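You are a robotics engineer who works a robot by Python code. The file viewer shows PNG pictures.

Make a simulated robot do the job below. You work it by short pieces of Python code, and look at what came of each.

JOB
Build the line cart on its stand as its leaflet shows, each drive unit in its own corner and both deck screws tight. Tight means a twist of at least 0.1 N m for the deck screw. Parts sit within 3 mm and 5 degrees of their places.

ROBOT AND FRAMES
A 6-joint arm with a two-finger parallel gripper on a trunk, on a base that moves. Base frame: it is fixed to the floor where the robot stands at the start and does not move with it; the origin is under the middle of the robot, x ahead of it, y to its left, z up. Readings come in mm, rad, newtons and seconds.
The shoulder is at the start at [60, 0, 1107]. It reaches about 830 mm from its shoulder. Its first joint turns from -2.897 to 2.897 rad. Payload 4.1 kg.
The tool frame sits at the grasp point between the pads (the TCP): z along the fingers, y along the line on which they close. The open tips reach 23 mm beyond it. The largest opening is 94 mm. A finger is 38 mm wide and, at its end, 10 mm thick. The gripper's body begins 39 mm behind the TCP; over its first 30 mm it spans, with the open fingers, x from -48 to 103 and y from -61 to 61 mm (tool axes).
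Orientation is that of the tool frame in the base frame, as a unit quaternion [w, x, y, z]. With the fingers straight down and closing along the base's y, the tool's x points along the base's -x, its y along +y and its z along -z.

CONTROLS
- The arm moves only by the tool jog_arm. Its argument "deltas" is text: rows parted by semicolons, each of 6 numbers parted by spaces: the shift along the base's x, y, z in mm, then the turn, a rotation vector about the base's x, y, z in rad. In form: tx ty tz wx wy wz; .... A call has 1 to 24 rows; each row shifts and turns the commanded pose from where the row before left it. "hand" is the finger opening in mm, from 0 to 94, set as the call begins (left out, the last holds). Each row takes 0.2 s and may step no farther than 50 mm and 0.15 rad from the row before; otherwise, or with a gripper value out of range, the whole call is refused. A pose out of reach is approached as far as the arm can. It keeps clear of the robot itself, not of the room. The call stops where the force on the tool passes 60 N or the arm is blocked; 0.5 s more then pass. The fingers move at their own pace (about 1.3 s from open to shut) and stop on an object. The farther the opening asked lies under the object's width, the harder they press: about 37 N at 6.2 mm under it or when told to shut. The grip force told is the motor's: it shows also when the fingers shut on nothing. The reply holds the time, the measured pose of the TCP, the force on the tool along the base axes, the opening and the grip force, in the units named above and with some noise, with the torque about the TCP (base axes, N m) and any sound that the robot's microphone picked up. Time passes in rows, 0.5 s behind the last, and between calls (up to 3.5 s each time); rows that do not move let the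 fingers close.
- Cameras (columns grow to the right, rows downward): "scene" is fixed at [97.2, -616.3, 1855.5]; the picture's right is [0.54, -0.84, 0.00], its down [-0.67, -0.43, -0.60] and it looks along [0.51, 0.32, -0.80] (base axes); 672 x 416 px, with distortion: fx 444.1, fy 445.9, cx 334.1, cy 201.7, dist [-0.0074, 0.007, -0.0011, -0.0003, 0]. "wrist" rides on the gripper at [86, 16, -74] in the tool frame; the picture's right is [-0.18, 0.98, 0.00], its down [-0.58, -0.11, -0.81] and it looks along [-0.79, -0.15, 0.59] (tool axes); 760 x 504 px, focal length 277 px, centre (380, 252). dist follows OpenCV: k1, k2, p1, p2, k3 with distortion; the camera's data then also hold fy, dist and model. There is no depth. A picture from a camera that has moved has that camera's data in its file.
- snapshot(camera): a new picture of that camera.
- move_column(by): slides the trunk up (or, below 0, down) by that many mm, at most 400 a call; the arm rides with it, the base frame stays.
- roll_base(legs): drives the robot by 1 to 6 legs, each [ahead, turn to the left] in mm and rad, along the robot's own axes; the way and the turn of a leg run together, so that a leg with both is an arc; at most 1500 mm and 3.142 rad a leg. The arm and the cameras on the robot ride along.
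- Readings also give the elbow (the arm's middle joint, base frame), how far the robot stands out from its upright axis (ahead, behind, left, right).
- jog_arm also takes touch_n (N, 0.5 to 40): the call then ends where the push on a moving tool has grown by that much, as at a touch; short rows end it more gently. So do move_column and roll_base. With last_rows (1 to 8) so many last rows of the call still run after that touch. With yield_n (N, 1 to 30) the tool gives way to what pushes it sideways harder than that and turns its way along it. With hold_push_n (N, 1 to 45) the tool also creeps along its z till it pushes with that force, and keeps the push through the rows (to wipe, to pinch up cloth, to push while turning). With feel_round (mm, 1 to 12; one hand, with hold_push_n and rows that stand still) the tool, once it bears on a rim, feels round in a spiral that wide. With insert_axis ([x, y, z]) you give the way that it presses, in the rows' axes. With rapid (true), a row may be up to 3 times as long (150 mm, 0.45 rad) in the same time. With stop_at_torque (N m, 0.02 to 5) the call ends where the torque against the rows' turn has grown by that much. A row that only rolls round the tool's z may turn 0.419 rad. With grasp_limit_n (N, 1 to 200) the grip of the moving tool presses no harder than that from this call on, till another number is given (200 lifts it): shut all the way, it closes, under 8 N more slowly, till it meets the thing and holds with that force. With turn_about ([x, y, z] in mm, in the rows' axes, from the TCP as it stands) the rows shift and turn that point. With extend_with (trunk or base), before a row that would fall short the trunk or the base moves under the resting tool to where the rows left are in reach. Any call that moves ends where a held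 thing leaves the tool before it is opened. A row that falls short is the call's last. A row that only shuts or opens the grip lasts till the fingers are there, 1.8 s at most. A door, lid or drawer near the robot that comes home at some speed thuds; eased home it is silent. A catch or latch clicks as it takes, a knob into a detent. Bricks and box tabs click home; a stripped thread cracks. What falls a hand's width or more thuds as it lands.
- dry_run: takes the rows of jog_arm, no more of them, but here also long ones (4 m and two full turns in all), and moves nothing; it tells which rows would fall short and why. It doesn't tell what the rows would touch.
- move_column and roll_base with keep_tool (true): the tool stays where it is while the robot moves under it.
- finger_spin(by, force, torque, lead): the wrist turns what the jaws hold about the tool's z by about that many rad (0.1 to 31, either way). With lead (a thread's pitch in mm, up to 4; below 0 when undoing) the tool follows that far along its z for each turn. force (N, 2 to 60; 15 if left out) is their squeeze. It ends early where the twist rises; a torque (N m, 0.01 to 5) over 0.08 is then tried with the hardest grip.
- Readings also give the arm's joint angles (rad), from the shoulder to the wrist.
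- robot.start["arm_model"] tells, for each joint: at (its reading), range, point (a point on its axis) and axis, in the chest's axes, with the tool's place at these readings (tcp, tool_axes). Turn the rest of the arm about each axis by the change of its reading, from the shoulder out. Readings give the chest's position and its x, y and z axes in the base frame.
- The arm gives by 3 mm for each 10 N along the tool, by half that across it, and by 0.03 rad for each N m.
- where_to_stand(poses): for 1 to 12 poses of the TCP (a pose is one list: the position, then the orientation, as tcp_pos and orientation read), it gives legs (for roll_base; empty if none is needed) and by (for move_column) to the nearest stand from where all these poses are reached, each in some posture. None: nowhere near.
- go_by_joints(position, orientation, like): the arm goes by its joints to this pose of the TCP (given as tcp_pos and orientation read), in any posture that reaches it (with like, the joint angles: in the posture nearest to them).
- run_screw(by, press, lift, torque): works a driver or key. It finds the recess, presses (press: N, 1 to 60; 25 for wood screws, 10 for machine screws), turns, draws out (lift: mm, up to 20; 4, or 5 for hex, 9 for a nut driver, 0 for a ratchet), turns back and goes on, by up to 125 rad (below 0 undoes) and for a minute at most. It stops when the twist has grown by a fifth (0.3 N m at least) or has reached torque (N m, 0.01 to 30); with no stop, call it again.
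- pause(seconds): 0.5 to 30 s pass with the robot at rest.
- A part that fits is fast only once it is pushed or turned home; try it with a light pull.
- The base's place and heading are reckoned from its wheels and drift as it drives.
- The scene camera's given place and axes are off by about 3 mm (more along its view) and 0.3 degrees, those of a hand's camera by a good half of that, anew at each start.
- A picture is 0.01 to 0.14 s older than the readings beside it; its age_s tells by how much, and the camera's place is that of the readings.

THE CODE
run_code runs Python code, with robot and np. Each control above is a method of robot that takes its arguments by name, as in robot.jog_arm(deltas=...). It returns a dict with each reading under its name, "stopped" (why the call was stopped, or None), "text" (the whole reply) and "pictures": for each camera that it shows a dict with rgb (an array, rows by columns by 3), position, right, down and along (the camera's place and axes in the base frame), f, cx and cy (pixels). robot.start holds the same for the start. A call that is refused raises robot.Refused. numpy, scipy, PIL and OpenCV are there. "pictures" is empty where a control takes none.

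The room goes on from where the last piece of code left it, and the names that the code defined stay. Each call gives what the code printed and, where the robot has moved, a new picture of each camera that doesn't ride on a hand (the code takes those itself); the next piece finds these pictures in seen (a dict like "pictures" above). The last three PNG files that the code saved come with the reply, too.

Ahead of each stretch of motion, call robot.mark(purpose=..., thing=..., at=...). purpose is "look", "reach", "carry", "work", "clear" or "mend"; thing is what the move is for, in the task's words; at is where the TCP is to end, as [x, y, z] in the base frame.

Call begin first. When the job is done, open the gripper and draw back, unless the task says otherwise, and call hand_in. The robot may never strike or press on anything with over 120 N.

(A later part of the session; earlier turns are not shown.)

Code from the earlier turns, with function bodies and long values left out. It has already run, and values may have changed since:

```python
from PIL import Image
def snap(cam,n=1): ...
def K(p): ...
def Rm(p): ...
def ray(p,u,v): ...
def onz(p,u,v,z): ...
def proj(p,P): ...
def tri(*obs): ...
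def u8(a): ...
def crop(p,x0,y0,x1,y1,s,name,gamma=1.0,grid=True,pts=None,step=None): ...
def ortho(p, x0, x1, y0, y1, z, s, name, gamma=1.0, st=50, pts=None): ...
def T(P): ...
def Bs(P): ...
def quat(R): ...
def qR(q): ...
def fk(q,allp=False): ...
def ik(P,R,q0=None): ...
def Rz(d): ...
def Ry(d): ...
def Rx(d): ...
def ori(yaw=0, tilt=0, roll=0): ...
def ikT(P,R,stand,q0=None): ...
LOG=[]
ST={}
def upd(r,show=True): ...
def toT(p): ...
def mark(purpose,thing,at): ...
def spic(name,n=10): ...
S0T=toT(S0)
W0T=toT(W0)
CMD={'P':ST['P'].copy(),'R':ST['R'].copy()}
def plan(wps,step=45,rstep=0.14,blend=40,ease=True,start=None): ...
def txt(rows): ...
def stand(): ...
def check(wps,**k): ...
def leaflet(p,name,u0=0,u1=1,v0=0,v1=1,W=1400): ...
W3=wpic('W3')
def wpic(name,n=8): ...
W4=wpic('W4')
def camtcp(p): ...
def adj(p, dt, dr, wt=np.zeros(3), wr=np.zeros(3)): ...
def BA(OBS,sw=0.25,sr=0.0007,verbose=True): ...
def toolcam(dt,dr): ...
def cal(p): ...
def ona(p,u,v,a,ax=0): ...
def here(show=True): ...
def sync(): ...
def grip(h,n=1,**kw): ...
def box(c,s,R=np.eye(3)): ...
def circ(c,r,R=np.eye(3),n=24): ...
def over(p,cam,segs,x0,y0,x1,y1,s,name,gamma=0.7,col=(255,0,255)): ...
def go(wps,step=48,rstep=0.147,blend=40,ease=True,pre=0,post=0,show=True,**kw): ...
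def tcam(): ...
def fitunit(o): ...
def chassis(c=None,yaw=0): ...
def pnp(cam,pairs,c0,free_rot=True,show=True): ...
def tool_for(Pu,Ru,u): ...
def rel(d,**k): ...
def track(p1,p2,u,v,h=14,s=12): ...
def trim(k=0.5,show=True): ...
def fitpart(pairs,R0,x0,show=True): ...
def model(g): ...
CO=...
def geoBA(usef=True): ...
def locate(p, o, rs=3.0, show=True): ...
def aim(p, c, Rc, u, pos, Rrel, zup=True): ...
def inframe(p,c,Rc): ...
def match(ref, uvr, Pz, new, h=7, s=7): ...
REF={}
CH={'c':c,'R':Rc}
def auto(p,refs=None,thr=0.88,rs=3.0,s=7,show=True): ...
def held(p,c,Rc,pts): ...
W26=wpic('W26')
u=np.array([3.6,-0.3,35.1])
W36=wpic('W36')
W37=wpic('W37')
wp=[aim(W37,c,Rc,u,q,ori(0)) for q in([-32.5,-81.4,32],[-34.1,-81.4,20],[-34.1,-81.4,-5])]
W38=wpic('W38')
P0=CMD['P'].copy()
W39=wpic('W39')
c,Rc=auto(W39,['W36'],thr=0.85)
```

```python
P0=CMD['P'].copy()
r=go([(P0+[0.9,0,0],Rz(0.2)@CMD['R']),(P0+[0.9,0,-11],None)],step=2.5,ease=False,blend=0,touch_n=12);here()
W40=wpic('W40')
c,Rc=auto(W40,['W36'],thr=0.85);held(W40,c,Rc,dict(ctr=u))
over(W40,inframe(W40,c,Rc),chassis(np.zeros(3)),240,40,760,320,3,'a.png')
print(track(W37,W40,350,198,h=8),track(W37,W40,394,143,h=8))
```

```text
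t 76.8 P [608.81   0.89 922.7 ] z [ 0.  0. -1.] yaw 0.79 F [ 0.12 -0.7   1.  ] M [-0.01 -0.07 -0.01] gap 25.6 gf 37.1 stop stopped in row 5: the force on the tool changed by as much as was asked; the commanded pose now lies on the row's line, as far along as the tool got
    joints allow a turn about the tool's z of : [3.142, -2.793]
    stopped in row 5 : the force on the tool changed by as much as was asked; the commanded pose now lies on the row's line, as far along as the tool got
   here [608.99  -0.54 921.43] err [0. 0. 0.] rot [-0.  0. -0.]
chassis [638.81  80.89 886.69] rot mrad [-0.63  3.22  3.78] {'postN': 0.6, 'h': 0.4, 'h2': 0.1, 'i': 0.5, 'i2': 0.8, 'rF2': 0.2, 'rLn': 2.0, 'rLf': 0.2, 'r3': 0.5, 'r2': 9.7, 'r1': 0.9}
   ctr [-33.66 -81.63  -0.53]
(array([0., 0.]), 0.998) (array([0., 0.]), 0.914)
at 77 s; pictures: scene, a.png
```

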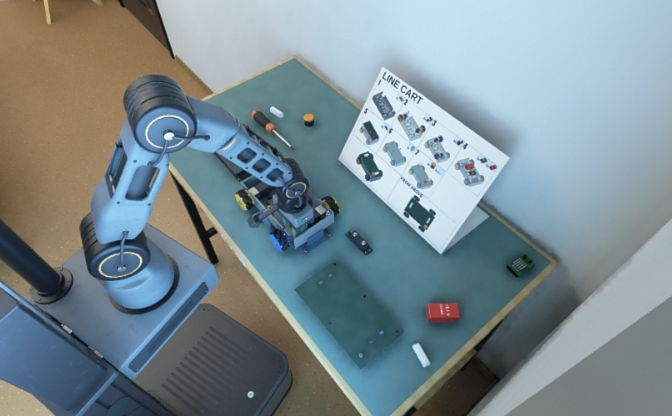

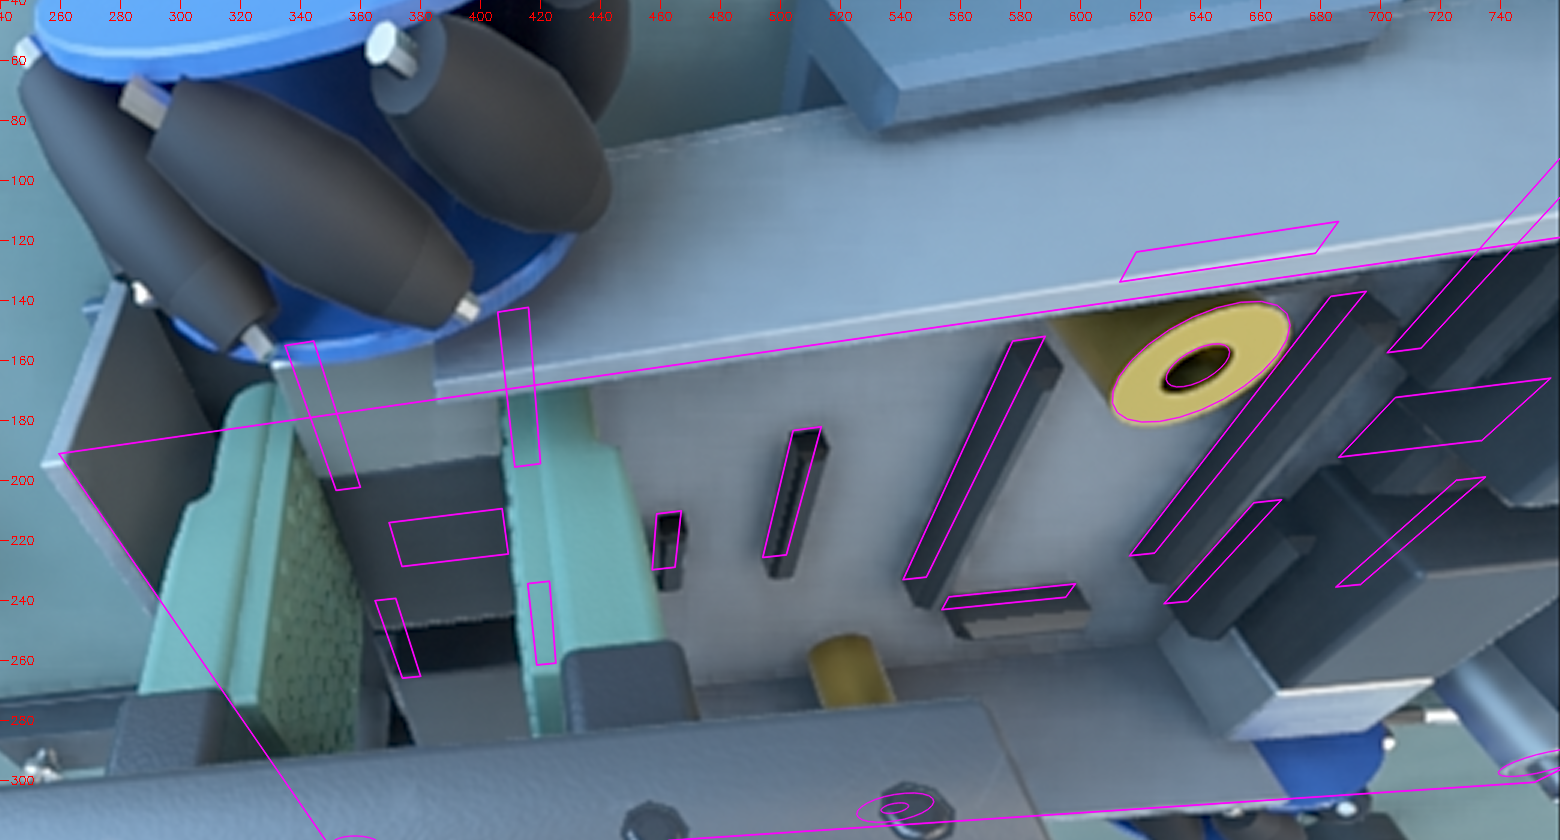

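```python
mark('clear','second blue drive unit',CMD['P']+[0,0,100])
go([(CMD['P']+[0,0,55],None),([590,-10,1040],ori(0))],step=40,pre=3,hand=34,blend=15);trim(0.8)
W41=wpic('W41');S3=spic('S3')
c,Rc=auto(W41,['W36'])
over(W41,inframe(W41,c,Rc),sum([box([sx*33.9,sy*81.4,12.6],[54,26,25.2]) for sx in(-1,1) for sy in(-1,1)],[]),280,0,720,240,3.5,'a.png')
Image.fromarray(np.vstack([crop(W26,380,150,760,504,2,'b.png',gamma=0.6),crop(W3,380,0,760,504,2,'b.png',gamma=0.6)[:800]])).save('b.png')
sh=np.array(stand()[:2])+60*np.array([np.cos(np.radians(18.2)),np.sin(np.radians(18.2))])
for D in(615,630,640,648):
    tgt=np.r_[sh+[D,0],885-50]
    print(D,robot.dry_run(deltas=txt([np.r_[Bs(tgt-CMD['P']),0,0,0]]))['text'])
print([l['stands out'] for l in LOG[-3:]])
crop(S3,0,180,330,416,4,'c.png',gamma=0.7)
```

```text
t 79.2 P [ 588.3    -9.41 1039.3 ] z [-0.  0. -1.] yaw -0.04 F [-0.06  0.19  0.4 ] M [-0.01  0.03  0.02] gap 33.7 gf 0.1 stop None
    joints allow a turn about the tool's z of : [3.142, -2.618]
   here [ 589.89   -9.74 1038.92] err [-0.11  0.26 -1.08] rot [ 3.81  3.74 -1.02]
chassis [638.7   81.87 886.53] rot mrad [-2.66 -0.02  6.99] {'postN': 0.4, 'postF': 0.2, 'h': 0.4, 'h2': 0.1, 'i': 0.3, 'i2': 0.5, 'rF1': 0.4, 'rF2': 0.3, 'rLn': 0.2, 'rLf': 0.1, 'r3': 0.9, 'r2': 1.0, 'r1': 0.3, 'fwL': 0.4}
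615 every row is in reach
630 every row is in reach
640 every row is in reach
648 would fall short: row 1 (row 1: the arm is stretched; short by 3.0 mm and 0.0 rad; the last pose is in reach with the trunk moved by -50.0 mm; with extend_with the robot looks for a place from which the rows are in reach)
[[440.0, 255.0, 271.0, 268.0], [440.0, 255.0, 271.0, 268.0], [419.0, 255.0, 271.0, 268.0]]
at 79 s; pictures: scene, a.png, b.png, c.png
```

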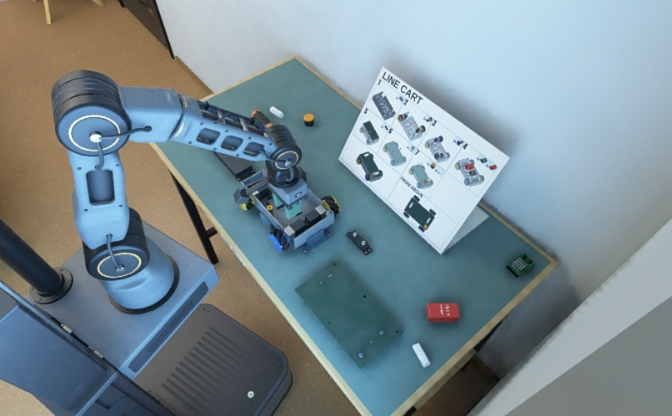

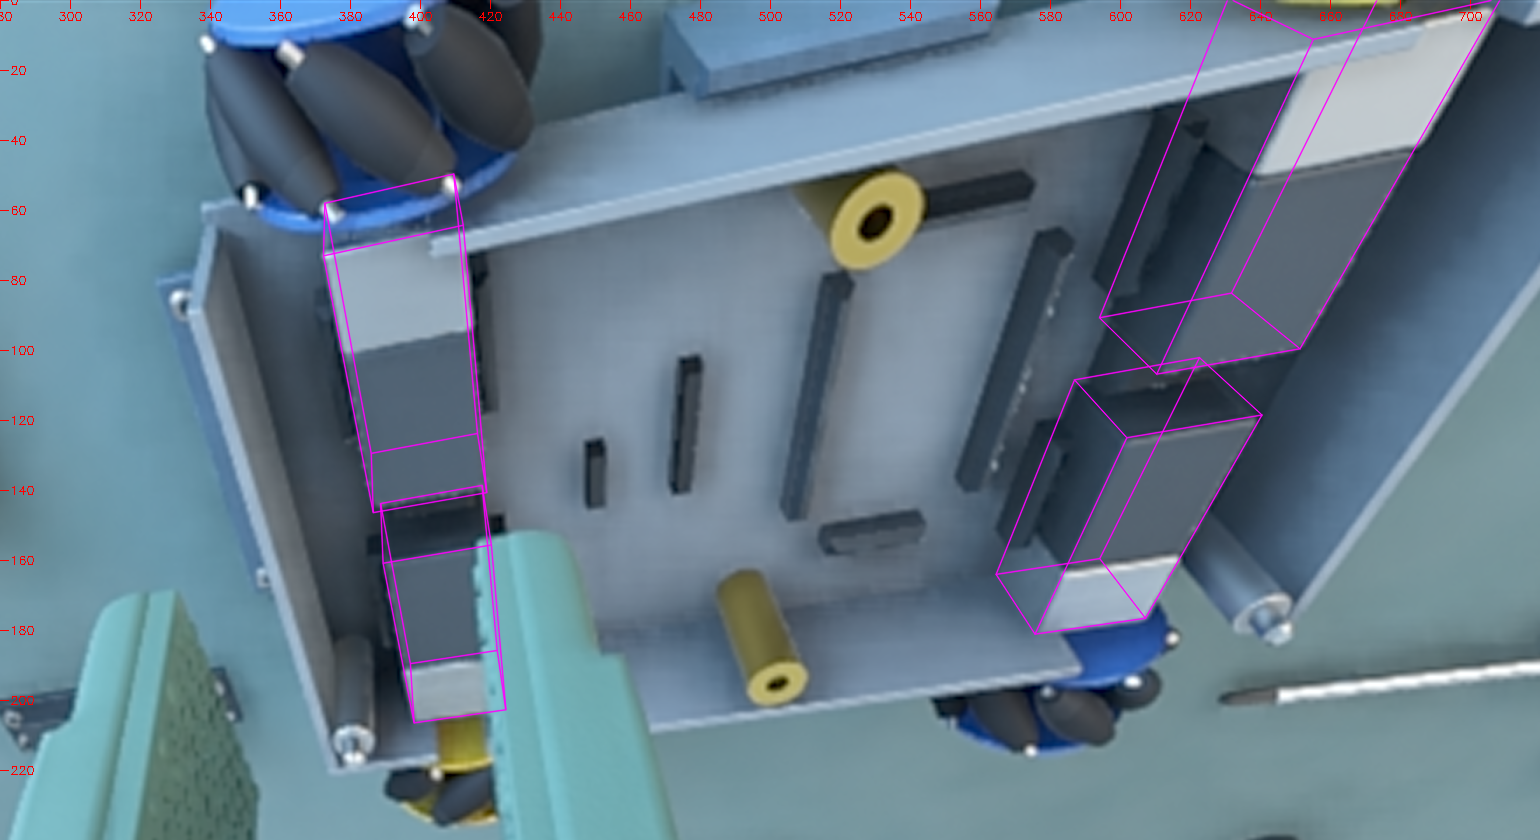

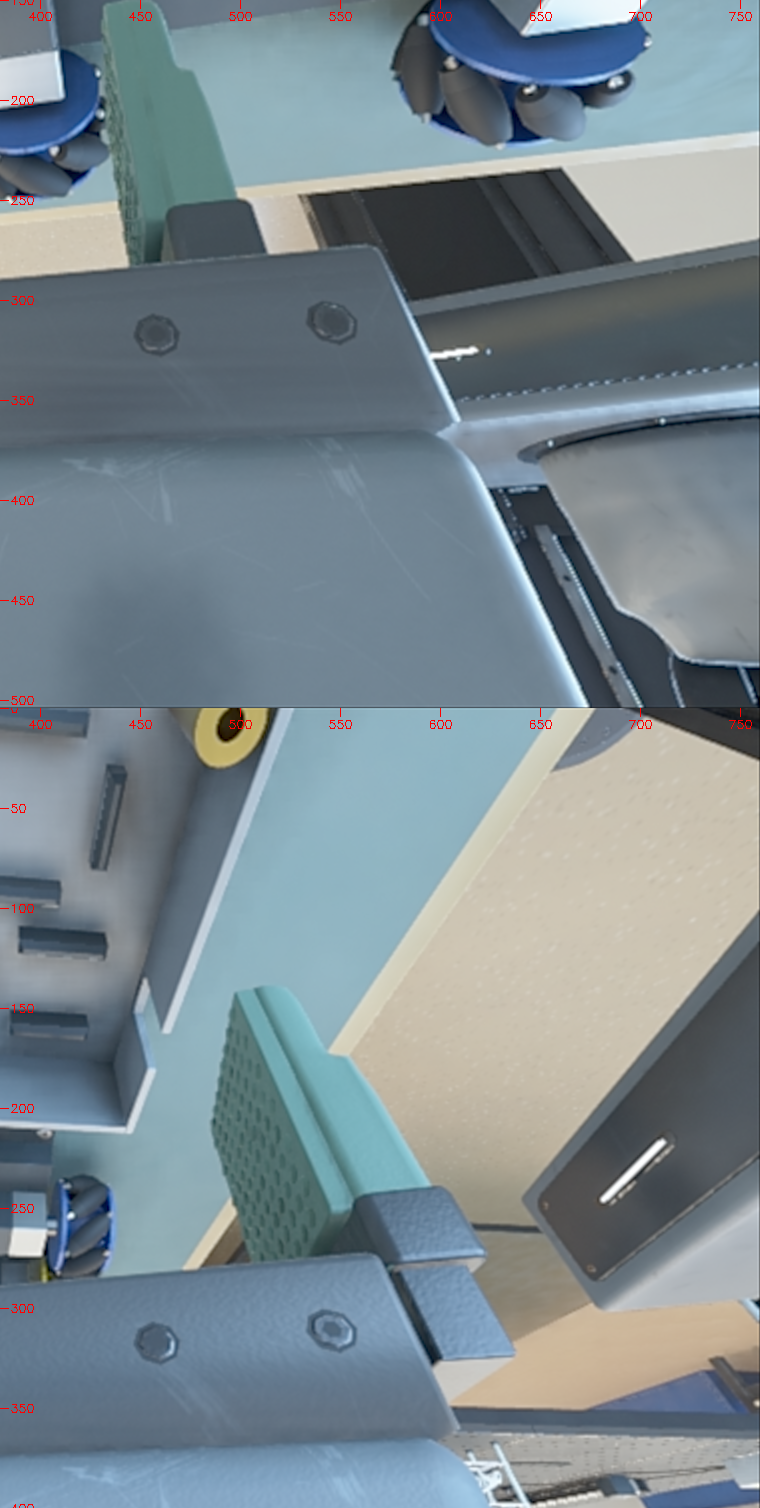

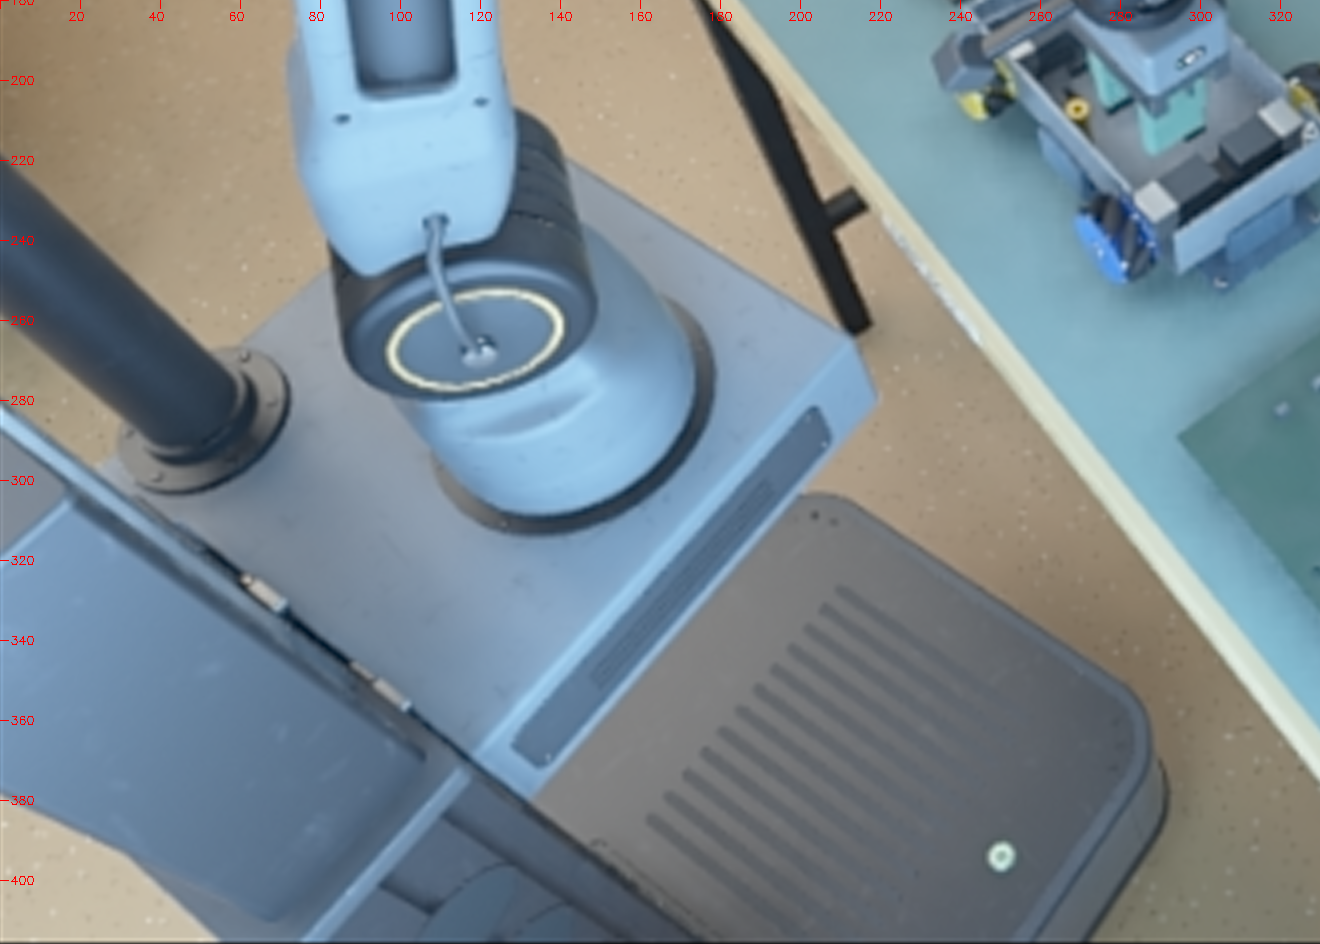

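```python
def torob(p,st):
    q=dict(p);Rr=Rz(st[2]);q['position']=Rr.T@(p['position']-[st[0],st[1],0])
    for k in['right','down','along']: q[k]=Rr.T@p[k]
    return q
st=stand();print(st)
w=torob(cal(W26),st);print('column',[ona(w,u_,v_,-130) for u_,v_ in[(530,248),(660,235),(696,280)]])
w=torob(cal(W4),st);print('column',[ona(w,u_,v_,-130) for u_,v_ in[(607,218),(640,266),(490,232)]],'platform',[ona(w,u_,v_,177) for u_,v_ in[(732,247),(577,280)]])
w=torob(cal(W3),st);print('platform',[ona(w,u_,v_,177) for u_,v_ in[(641,245),(683,300)]])
s_=torob(S3,st);print('base',[onz(s_,u_,v_,257) for u_,v_ in[(203,303),(213,305),(282,350),(288,366),(283,380),(255,414)]],onz(s_,117,371,947),onz(s_,24,298,947))
w=torob(W0T,[0,0,0,0]);print('leg',onz(w,273,0,0),onz(w,284,3,0),onz(w,284,13,0),'sill',[onz(w,u_,v_,900) for u_,v_ in[(163,102),(157,106),(110,0)]])
print('leg top',ona(w,176,116,480),ona(w,195,118,480),ona(w,210,120,510))
print('shelf',onz(w,270,101,260),onz(w,550,138,260))
print('wall',[onz(S0T,u_,v_,0) for u_,v_ in[(475,357),(497,380)]],[onz(w,u_,v_,0) for u_,v_ in[(249,10),(269,100)]])
for h,d in[(-45,270),(-47,265),(-50,260)]:
    e=Rz(h)[:2,0];pos=np.array(st[:2])+d*e;Rr=Rz(h)[:2,:2]
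    print(h,d,pos,'ctrl dist',np.linalg.norm(pos+60*e-[986,-433]).round(),'leg',Rr.T@([478,-440]-pos),'FRcorner',pos+Rr@[240,-250],'col',pos+Rr@[-120,130],'platFL',pos+Rr@[177,180],'chassis d',np.linalg.norm(pos+60*e-[640,50]).round())
```

```text
[np.float64(183.9314188168285), np.float64(59.45387432311232), np.float64(18.230214038911832), np.float64(1107.0)]
column [array([-130.  ,  130.93,  560.04]), array([-130.  , -132.97,  617.16]), array([-130.  , -134.79,  739.49])]
column [array([-130.  , -133.16,  576.53]), array([-130.  , -134.93,  719.26]), array([-130.  ,  133.12,  512.47])] platform [array([ 177.  , -108.06,  863.15]), array([177.  ,  41.79, 862.94])]
platform [array([177.  , 194.69, 861.56]), array([177.  , 190.9 , 939.18])]
base [array([238.07, 197.01, 257.  ]), array([252.63, 158.99, 257.  ]), array([ 256.08, -167.54,  257.  ]), array([ 221.95, -219.13,  257.  ]), array([ 174.12, -232.54,  257.  ]), array([  36.53, -218.76,  257.  ])] [-107.28 -108.4   947.  ] [-110.55  187.23  947.  ]
leg [ 488.3  -470.88   -0.  ] [ 491.43 -434.16    0.  ] [ 519.35 -438.12    0.  ] sill [array([ 397.28, -395.62,  900.  ]), array([ 403.88, -406.1 ,  900.  ]), array([ 295.55, -399.18,  900.  ])]
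leg top [ 480.   -458.16  794.28] [ 480.   -427.08  793.34] [ 510.   -428.75  745.1 ]
shelf [ 707.17 -461.12  260.  ] [708.66 612.6  260.  ]
wall [array([1114.09, -464.88,    0.  ]), array([1111.12, -581.15,    0.  ])] [array([ 527.12, -560.12,    0.  ]), array([ 837.23, -548.15,    0.  ])]
-45 270 [ 374.85 -131.46] ctrl dist 625.0 leg [ 291.11 -145.23] FRcorner [ 367.78 -477.95] col [381.92  45.31] platFL [ 627.29 -129.34] chassis d 316.0
-47 265 [ 364.66 -134.35] ctrl dist 634.0 leg [ 300.83 -125.56] FRcorner [ 345.5  -480.38] col [377.9   42.07] platFL [ 617.02 -141.04] chassis d 327.0
-50 260 [ 351.06 -139.72] ctrl dist 646.0 leg [311.63 -95.77] FRcorner [ 313.81 -484.27] col [373.51  35.77] platFL [ 602.72 -159.61] chassis d 344.0
at 79 s; pictures: none, as the robot has not moved
```

```python
print({tuple(l['trunk travel left (down, up)']) for l in LOG})
mark('reach','controller board',[986,-433,890])
upd(robot.move_column(by=51));print(ST['r']['trunk travel left (down, up)'])
upd(robot.roll_base(legs=[[0,float(np.radians(-53-18.23))]],keep_tool=True));print(stand(),ST['r']['robot x, y, heading'],ST['r']['joint angles'],ST['r']['stands out'])
sync();W42=wpic('W42');S4=spic('S4')
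over(W42,cal(W42),chassis(CH['c'],0.5),0,0,760,380,2,'a.png')
```

```text
{(-537.0, 53.0)}
t 80.4 P [ 589.6    -9.51 1089.8 ] z [-0.  0. -1.] yaw -0.04 F [-0.47  0.16 -0.4 ] M [ 0.02 -0.02  0.  ] gap 33.7 gf 0.0 stop None
[-588.0, 2.0]
t 91.2 P [ 588.76  -13.36 1089.8 ] z [-0. -0. -1.] yaw -0.49 F [-0.47  0.48  0.6 ] M [ 0.01 -0.02 -0.03] gap 33.7 gf 0.1 stop None
[np.float64(184.8863811328359), np.float64(60.71405168166379), np.float64(-53.536451875430245), np.float64(1158.7)] [195.6, 0.1, -1.251] [-0.867, 0.178, 0.0, 2.101, -0.003, 0.866, -0.058] [355.0, 264.0, 339.0, 268.0]
at 91 s; pictures: scene, a.png
```

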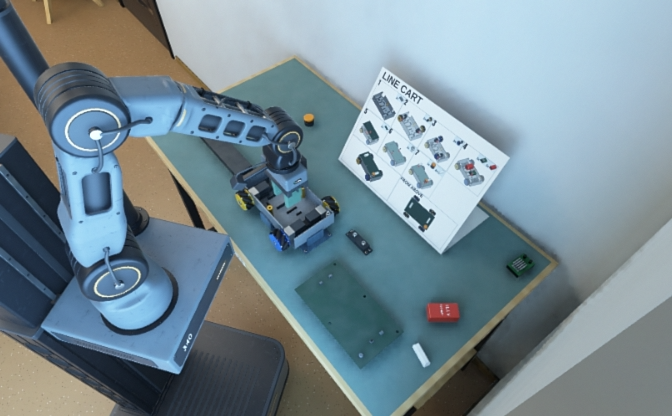

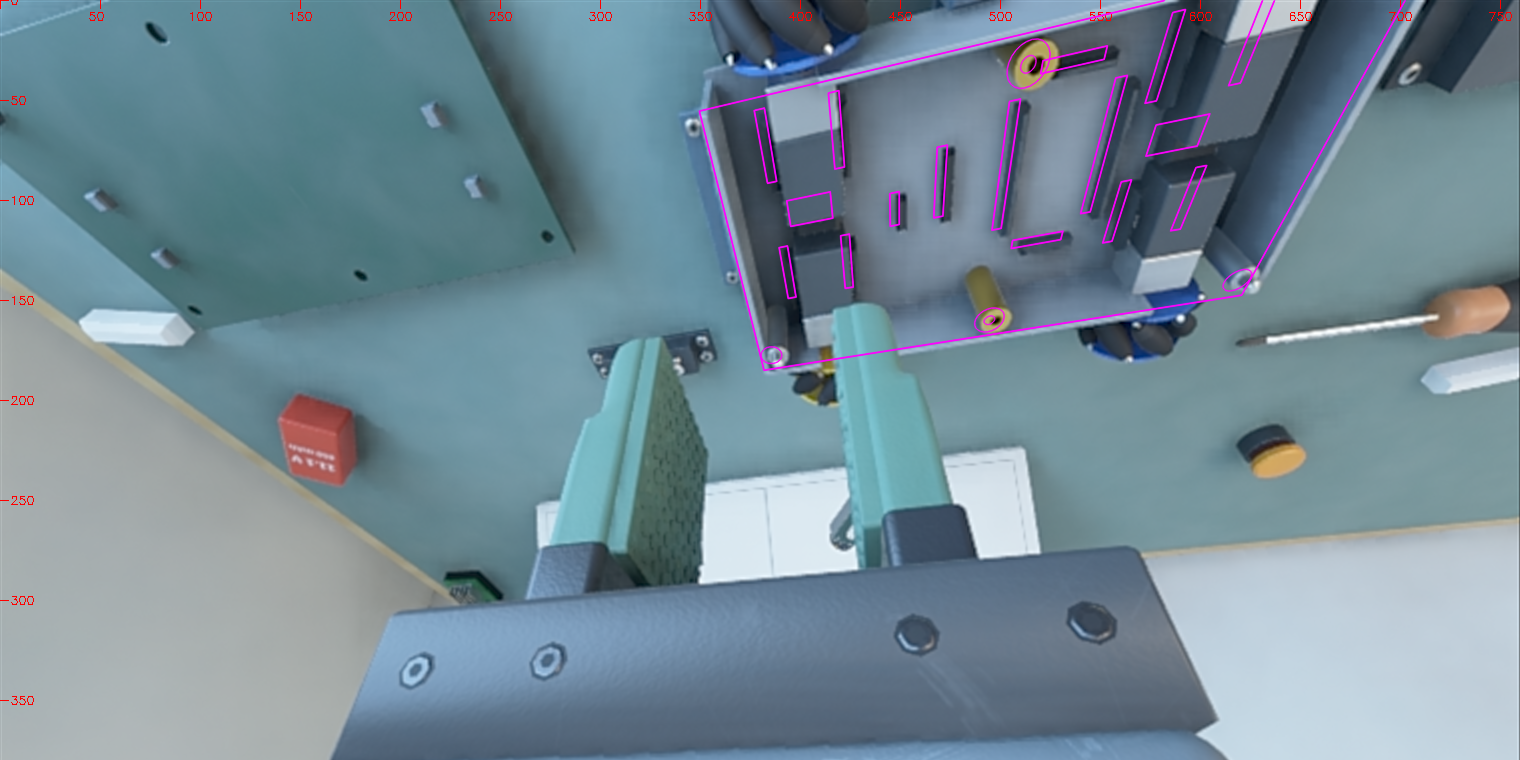

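```python
c,Rc=auto(W42,['W36'])
upd(robot.roll_base(legs=[[275,0]]));print(stand(),ST['r']['robot x, y, heading'],ST['r']['joint angles'],ST['r']['stands out'])
sync();W43=wpic('W43');S5=spic('S5')
crop(W43,0,0,760,504,2,'a.png')
crop(S5,180,120,440,416,4,'b.png')
```

```text
chassis [639.6   84.8  887.54] rot mrad [-1.48  0.72 14.26] {'postN': 0.3, 'postF': 0.1, 'h': 0.4, 'h2': 0.2, 'i': 0.2, 'i2': 0.4, 'rF1': 0.2, 'rF2': 0.3, 'rLn': 0.2, 'rLf': 1.0, 'r3': 0.1, 'r2': 2.8, 'r1': 0.7, 'fwL': 0.5}
t 93.4 P [ 752.3 -232.  1088.8] z [-0. -0. -1.] yaw -0.6 F [-0.7  -0.12  0.  ] M [ 0.    0.   -0.03] gap 33.7 gf 0.1 stop None
[np.float64(348.1441797462171), np.float64(-158.01313271001783), np.float64(-53.68863676202515), np.float64(1156.8)] [282.2, -260.0, -1.255] [-0.867, 0.178, 0.0, 2.101, -0.002, 0.866, -0.059] [356.0, 258.0, 339.0, 268.0]
at 93 s; pictures: scene, a.png, b.png
```

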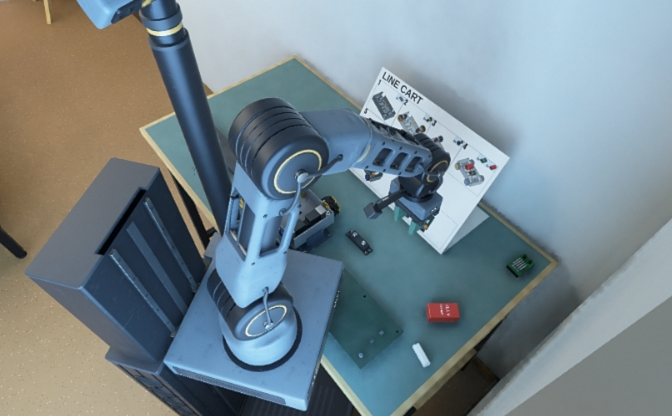

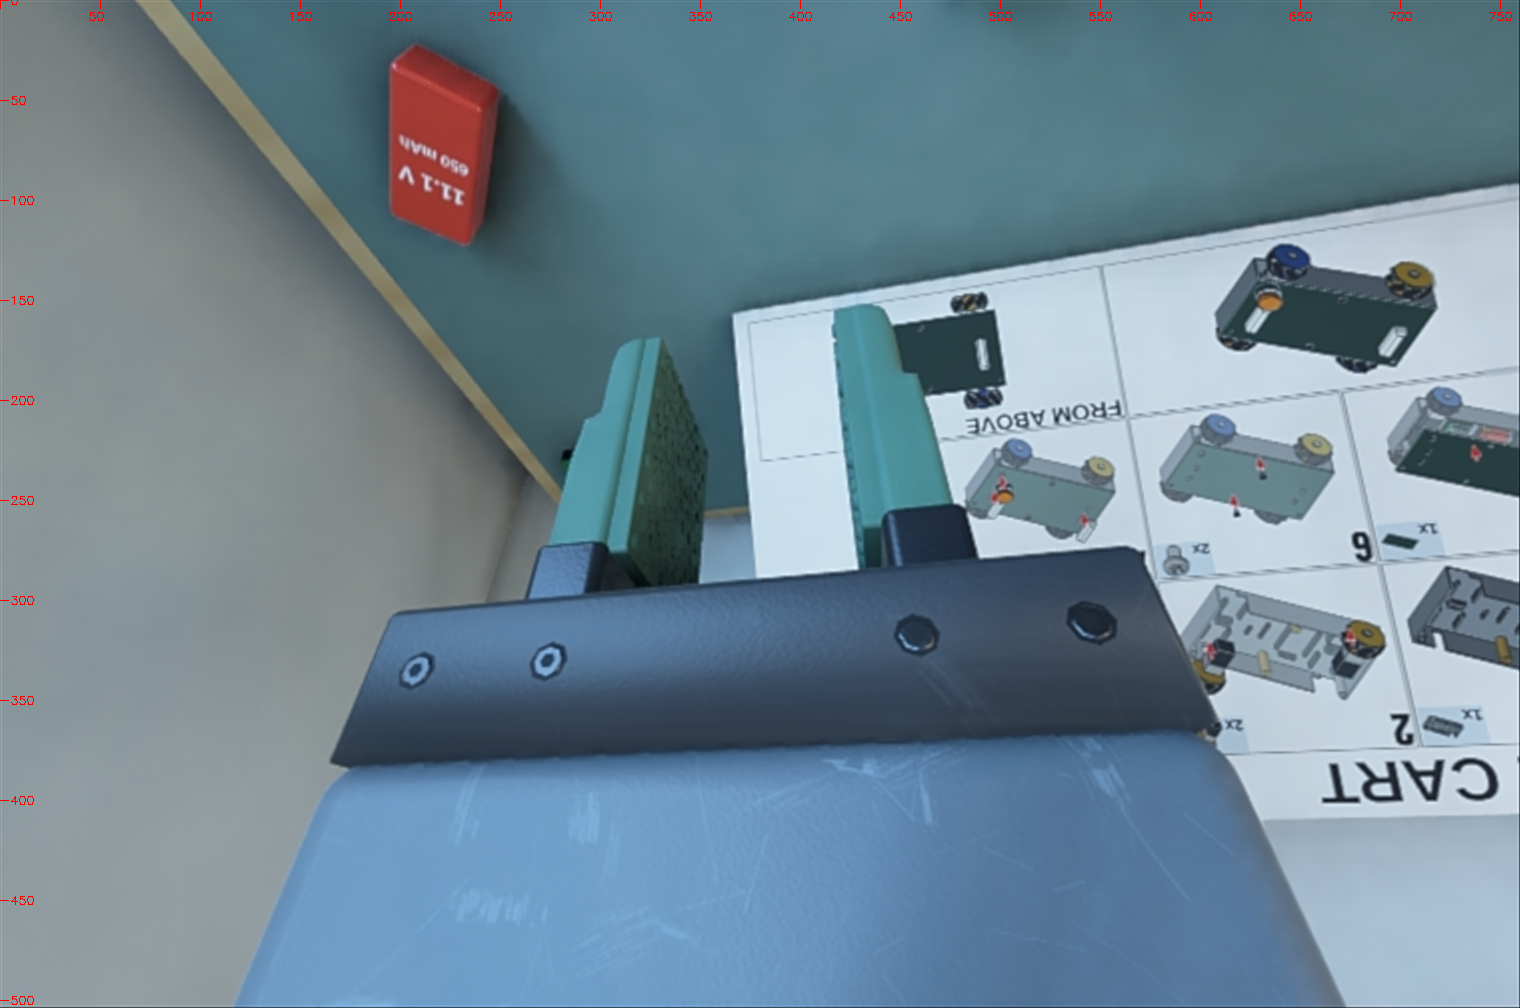

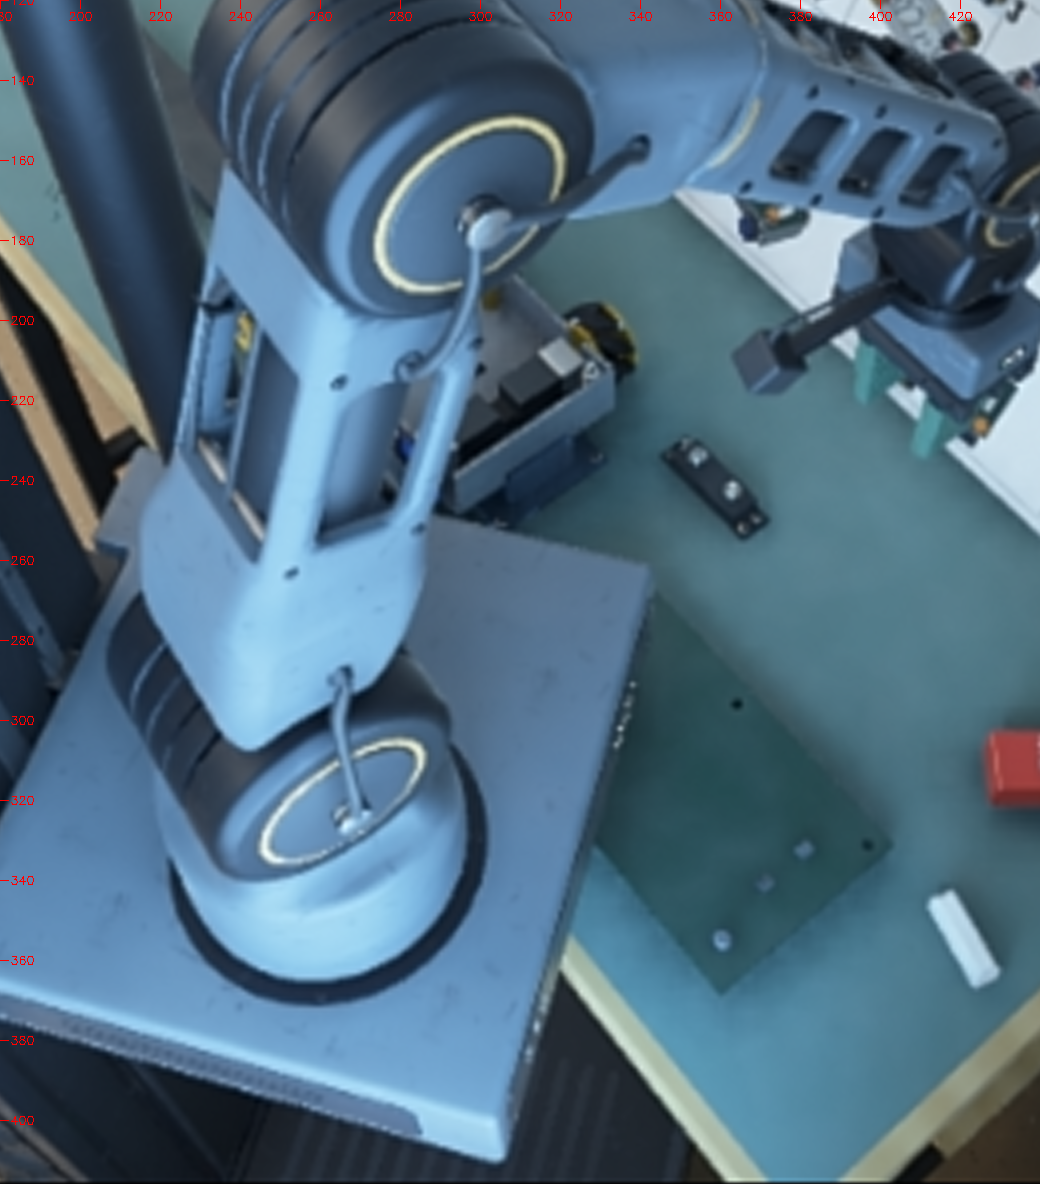

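```python
wp=[([870,-350,1100],ori(0)),([945,-430,960],ori(0))]
check(wp)
go(wp[:1],hand=60);trim();W44=wpic('W44')
leaflet(W44,'a.png',0.68,1.02,0.03,0.45,1400)
leaflet(W43,'b.png',0.0,0.75,0.36,1.0,1500)
crop(W44,0,0,760,380,2,'c.png')
```

```text
rows 9 maxerr 0.0 qmin [-0.83  0.22  0.    1.   -0.    0.89 -0.38] qmax [-0.56  1.08  0.    2.04  0.    1.06 -0.1 ] qend [-0.56  1.08  0.    1.    0.    1.06 -0.38]
t 94.7 P [ 869.79 -350.6  1099.6 ] z [-0. -0. -1.] yaw -0.04 F [-0.19 -0.38 -0.2 ] M [-0.01 -0.03 -0.02] gap 59.5 gf 0.0 stop None
    joints allow a turn about the tool's z of : [3.142, -2.618]
   here [ 870.59 -350.31 1101.67] err [ 0.59 -0.31  1.67] rot [-1.25  1.76 -0.54]
at 95 s; pictures: scene, a.png, b.png, c.png
```

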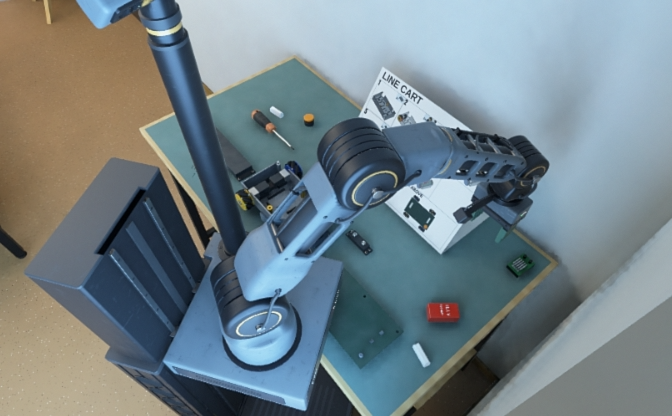

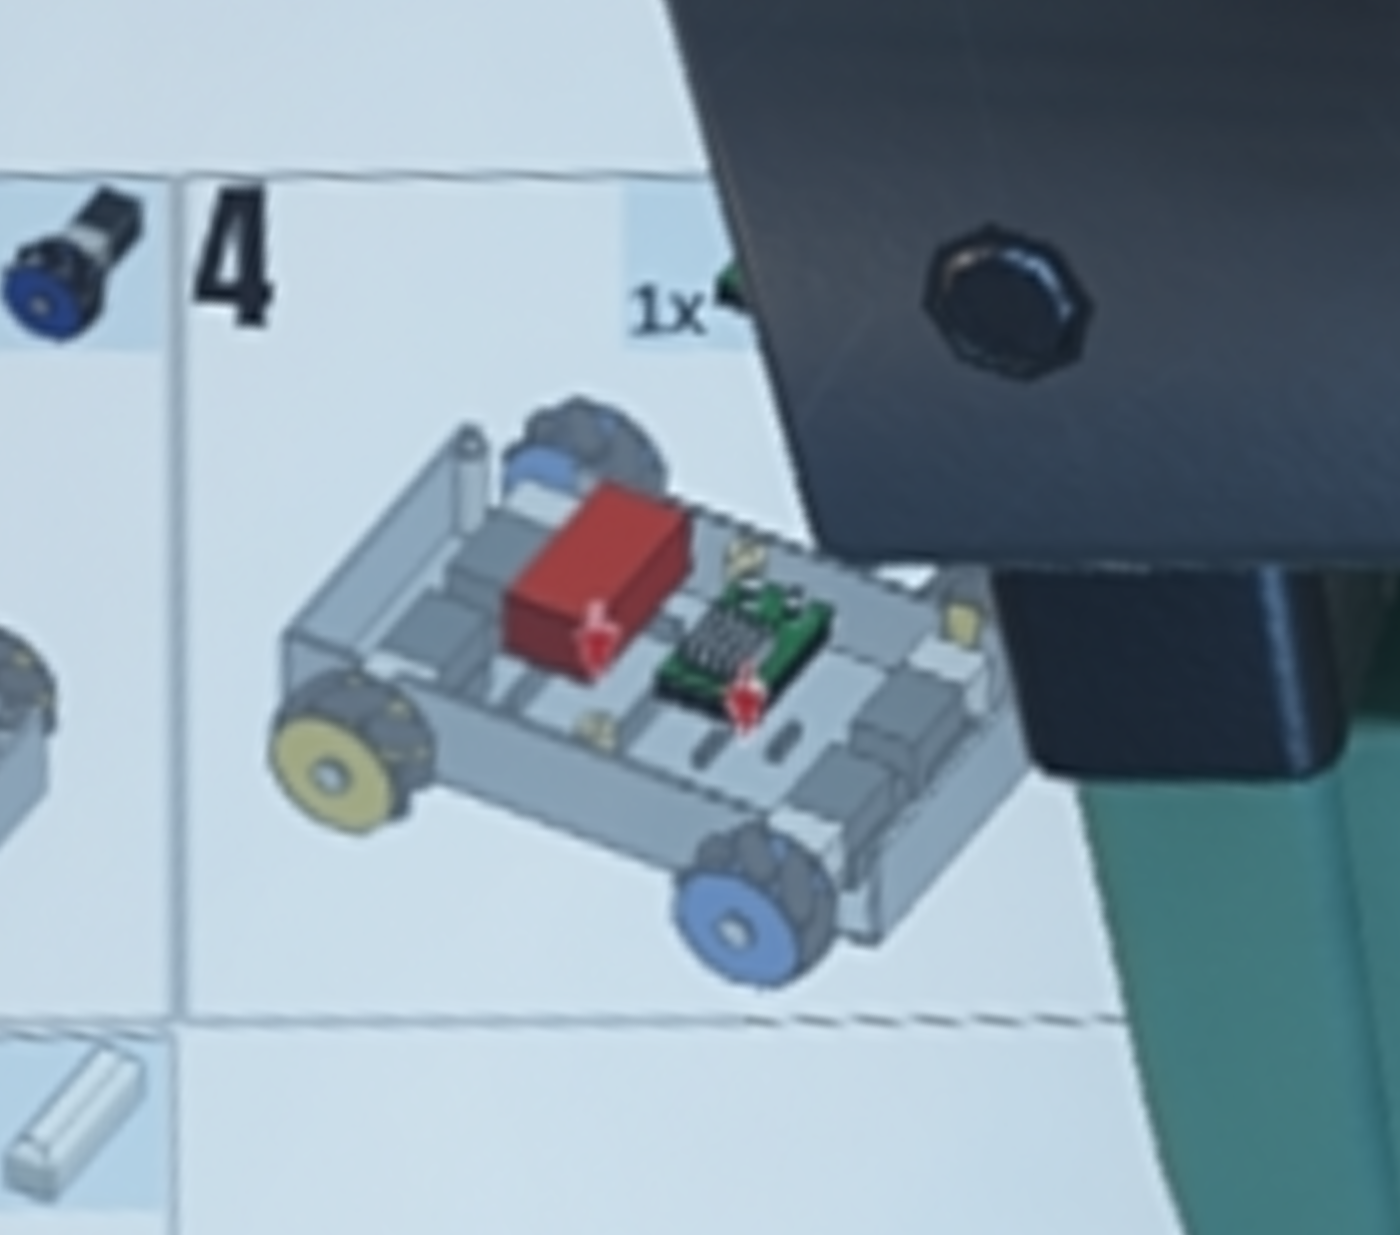

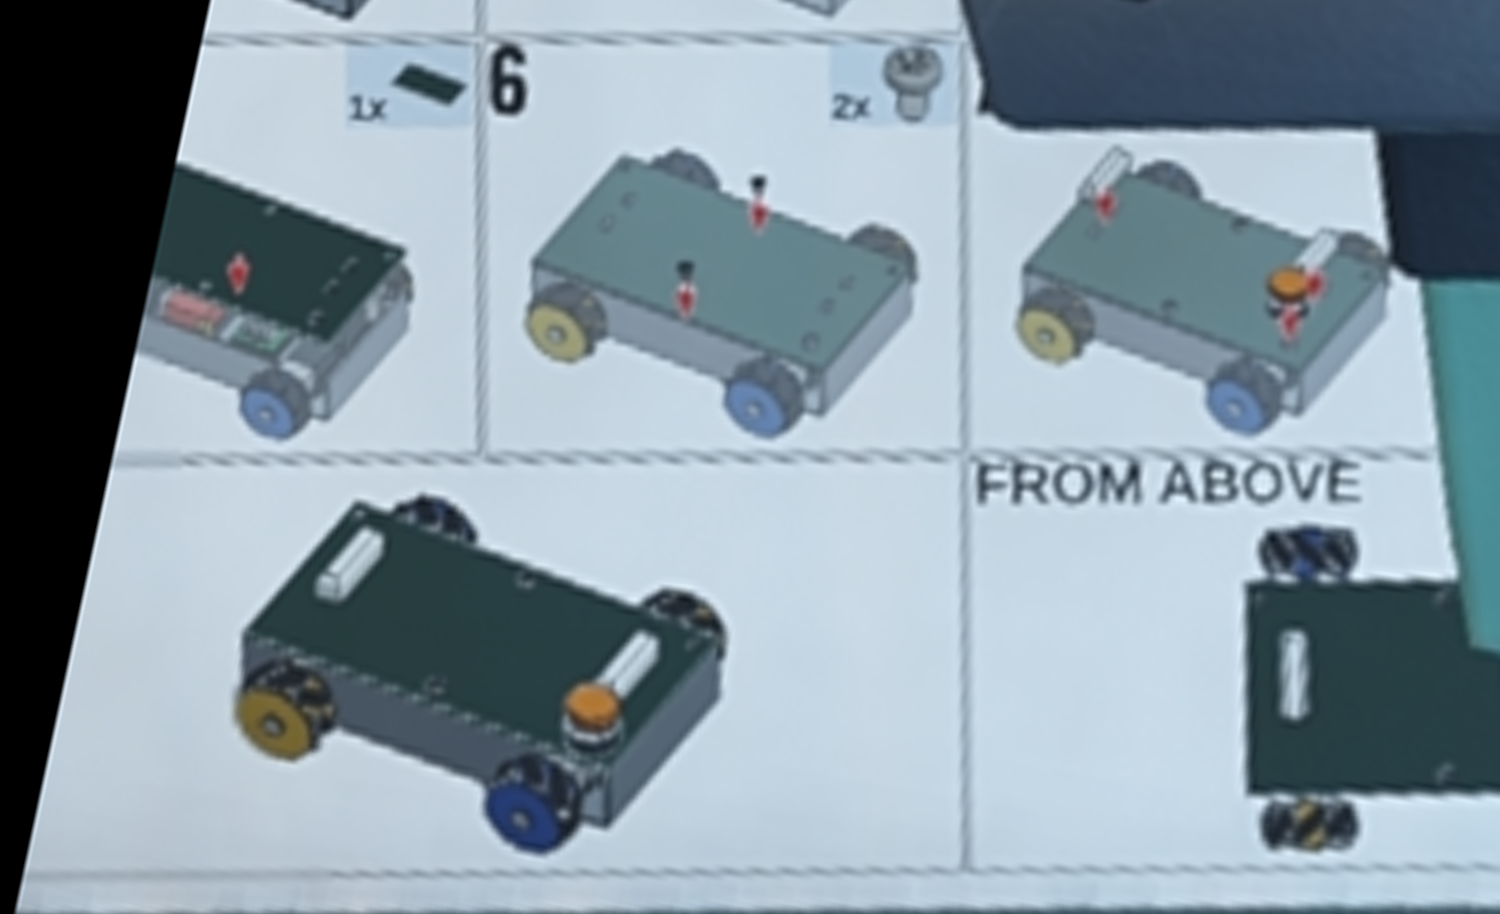

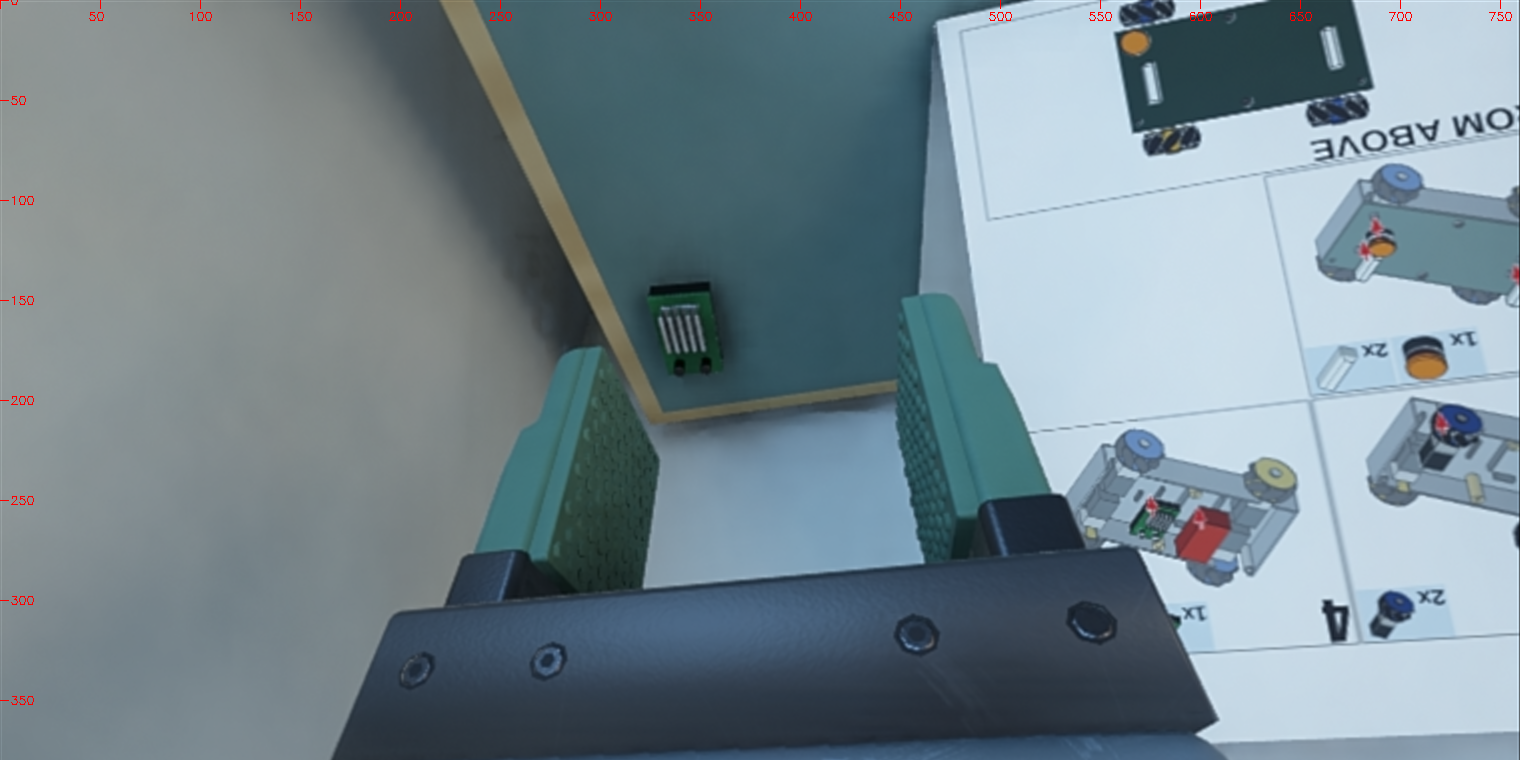

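```python
w=cal(W44)
Q=np.array([onz(w,u_,v_,873) for u_,v_ in[(323.5,148),(356,146),(361.5,186),(333,187.5)]]);print(Q,Q.mean(0))
d=Q[2:].mean(0)-Q[:2].mean(0);print(np.degrees(np.arctan2(d[1],d[0])))
o1=crop(W44,310,130,375,200,12,'a.png',gamma=0.55)
m=Q.mean(0)
wp=[([930,-420,1020],ori(-4)),([m[0]-12,m[1],935],ori(-6))]
check(wp)
go(wp);trim();W45=wpic('W45')
o2=crop(W45,310,90,450,230,6,'a.png',gamma=0.55)
Image.fromarray(np.hstack([o1,o2])).save('a.png')
```

```text
[[ 966.8  -439.21  873.  ]
 [ 971.37 -399.52  873.  ]
 [1032.8  -407.53  873.  ]
 [1028.17 -447.41  873.  ]] [ 999.78 -423.42  873.  ]
-7.519181031768504
rows 7 maxerr 0.0 qmin [-0.63  0.61  0.    0.56 -0.    1.07 -0.3 ] qmax [-0.57  1.35  0.    1.47  0.    1.23 -0.24] qend [-0.59  1.35  0.    0.56  0.    1.23 -0.24]
t 96.3 P [ 988.03 -420.76  935.  ] z [ 0. -0. -1.] yaw -5.98 F [-0.63 -0.31 -0.2 ] M [ 0.01 -0.03  0.02] gap 59.5 gf 0.0 stop None
    joints allow a turn about the tool's z of : [3.142, -2.793]
   here [ 987.92 -420.55  934.92] err [ 0.14  2.87 -0.08] rot [-2.45 -0.75  1.13]
at 96 s; pictures: scene, a.png
```

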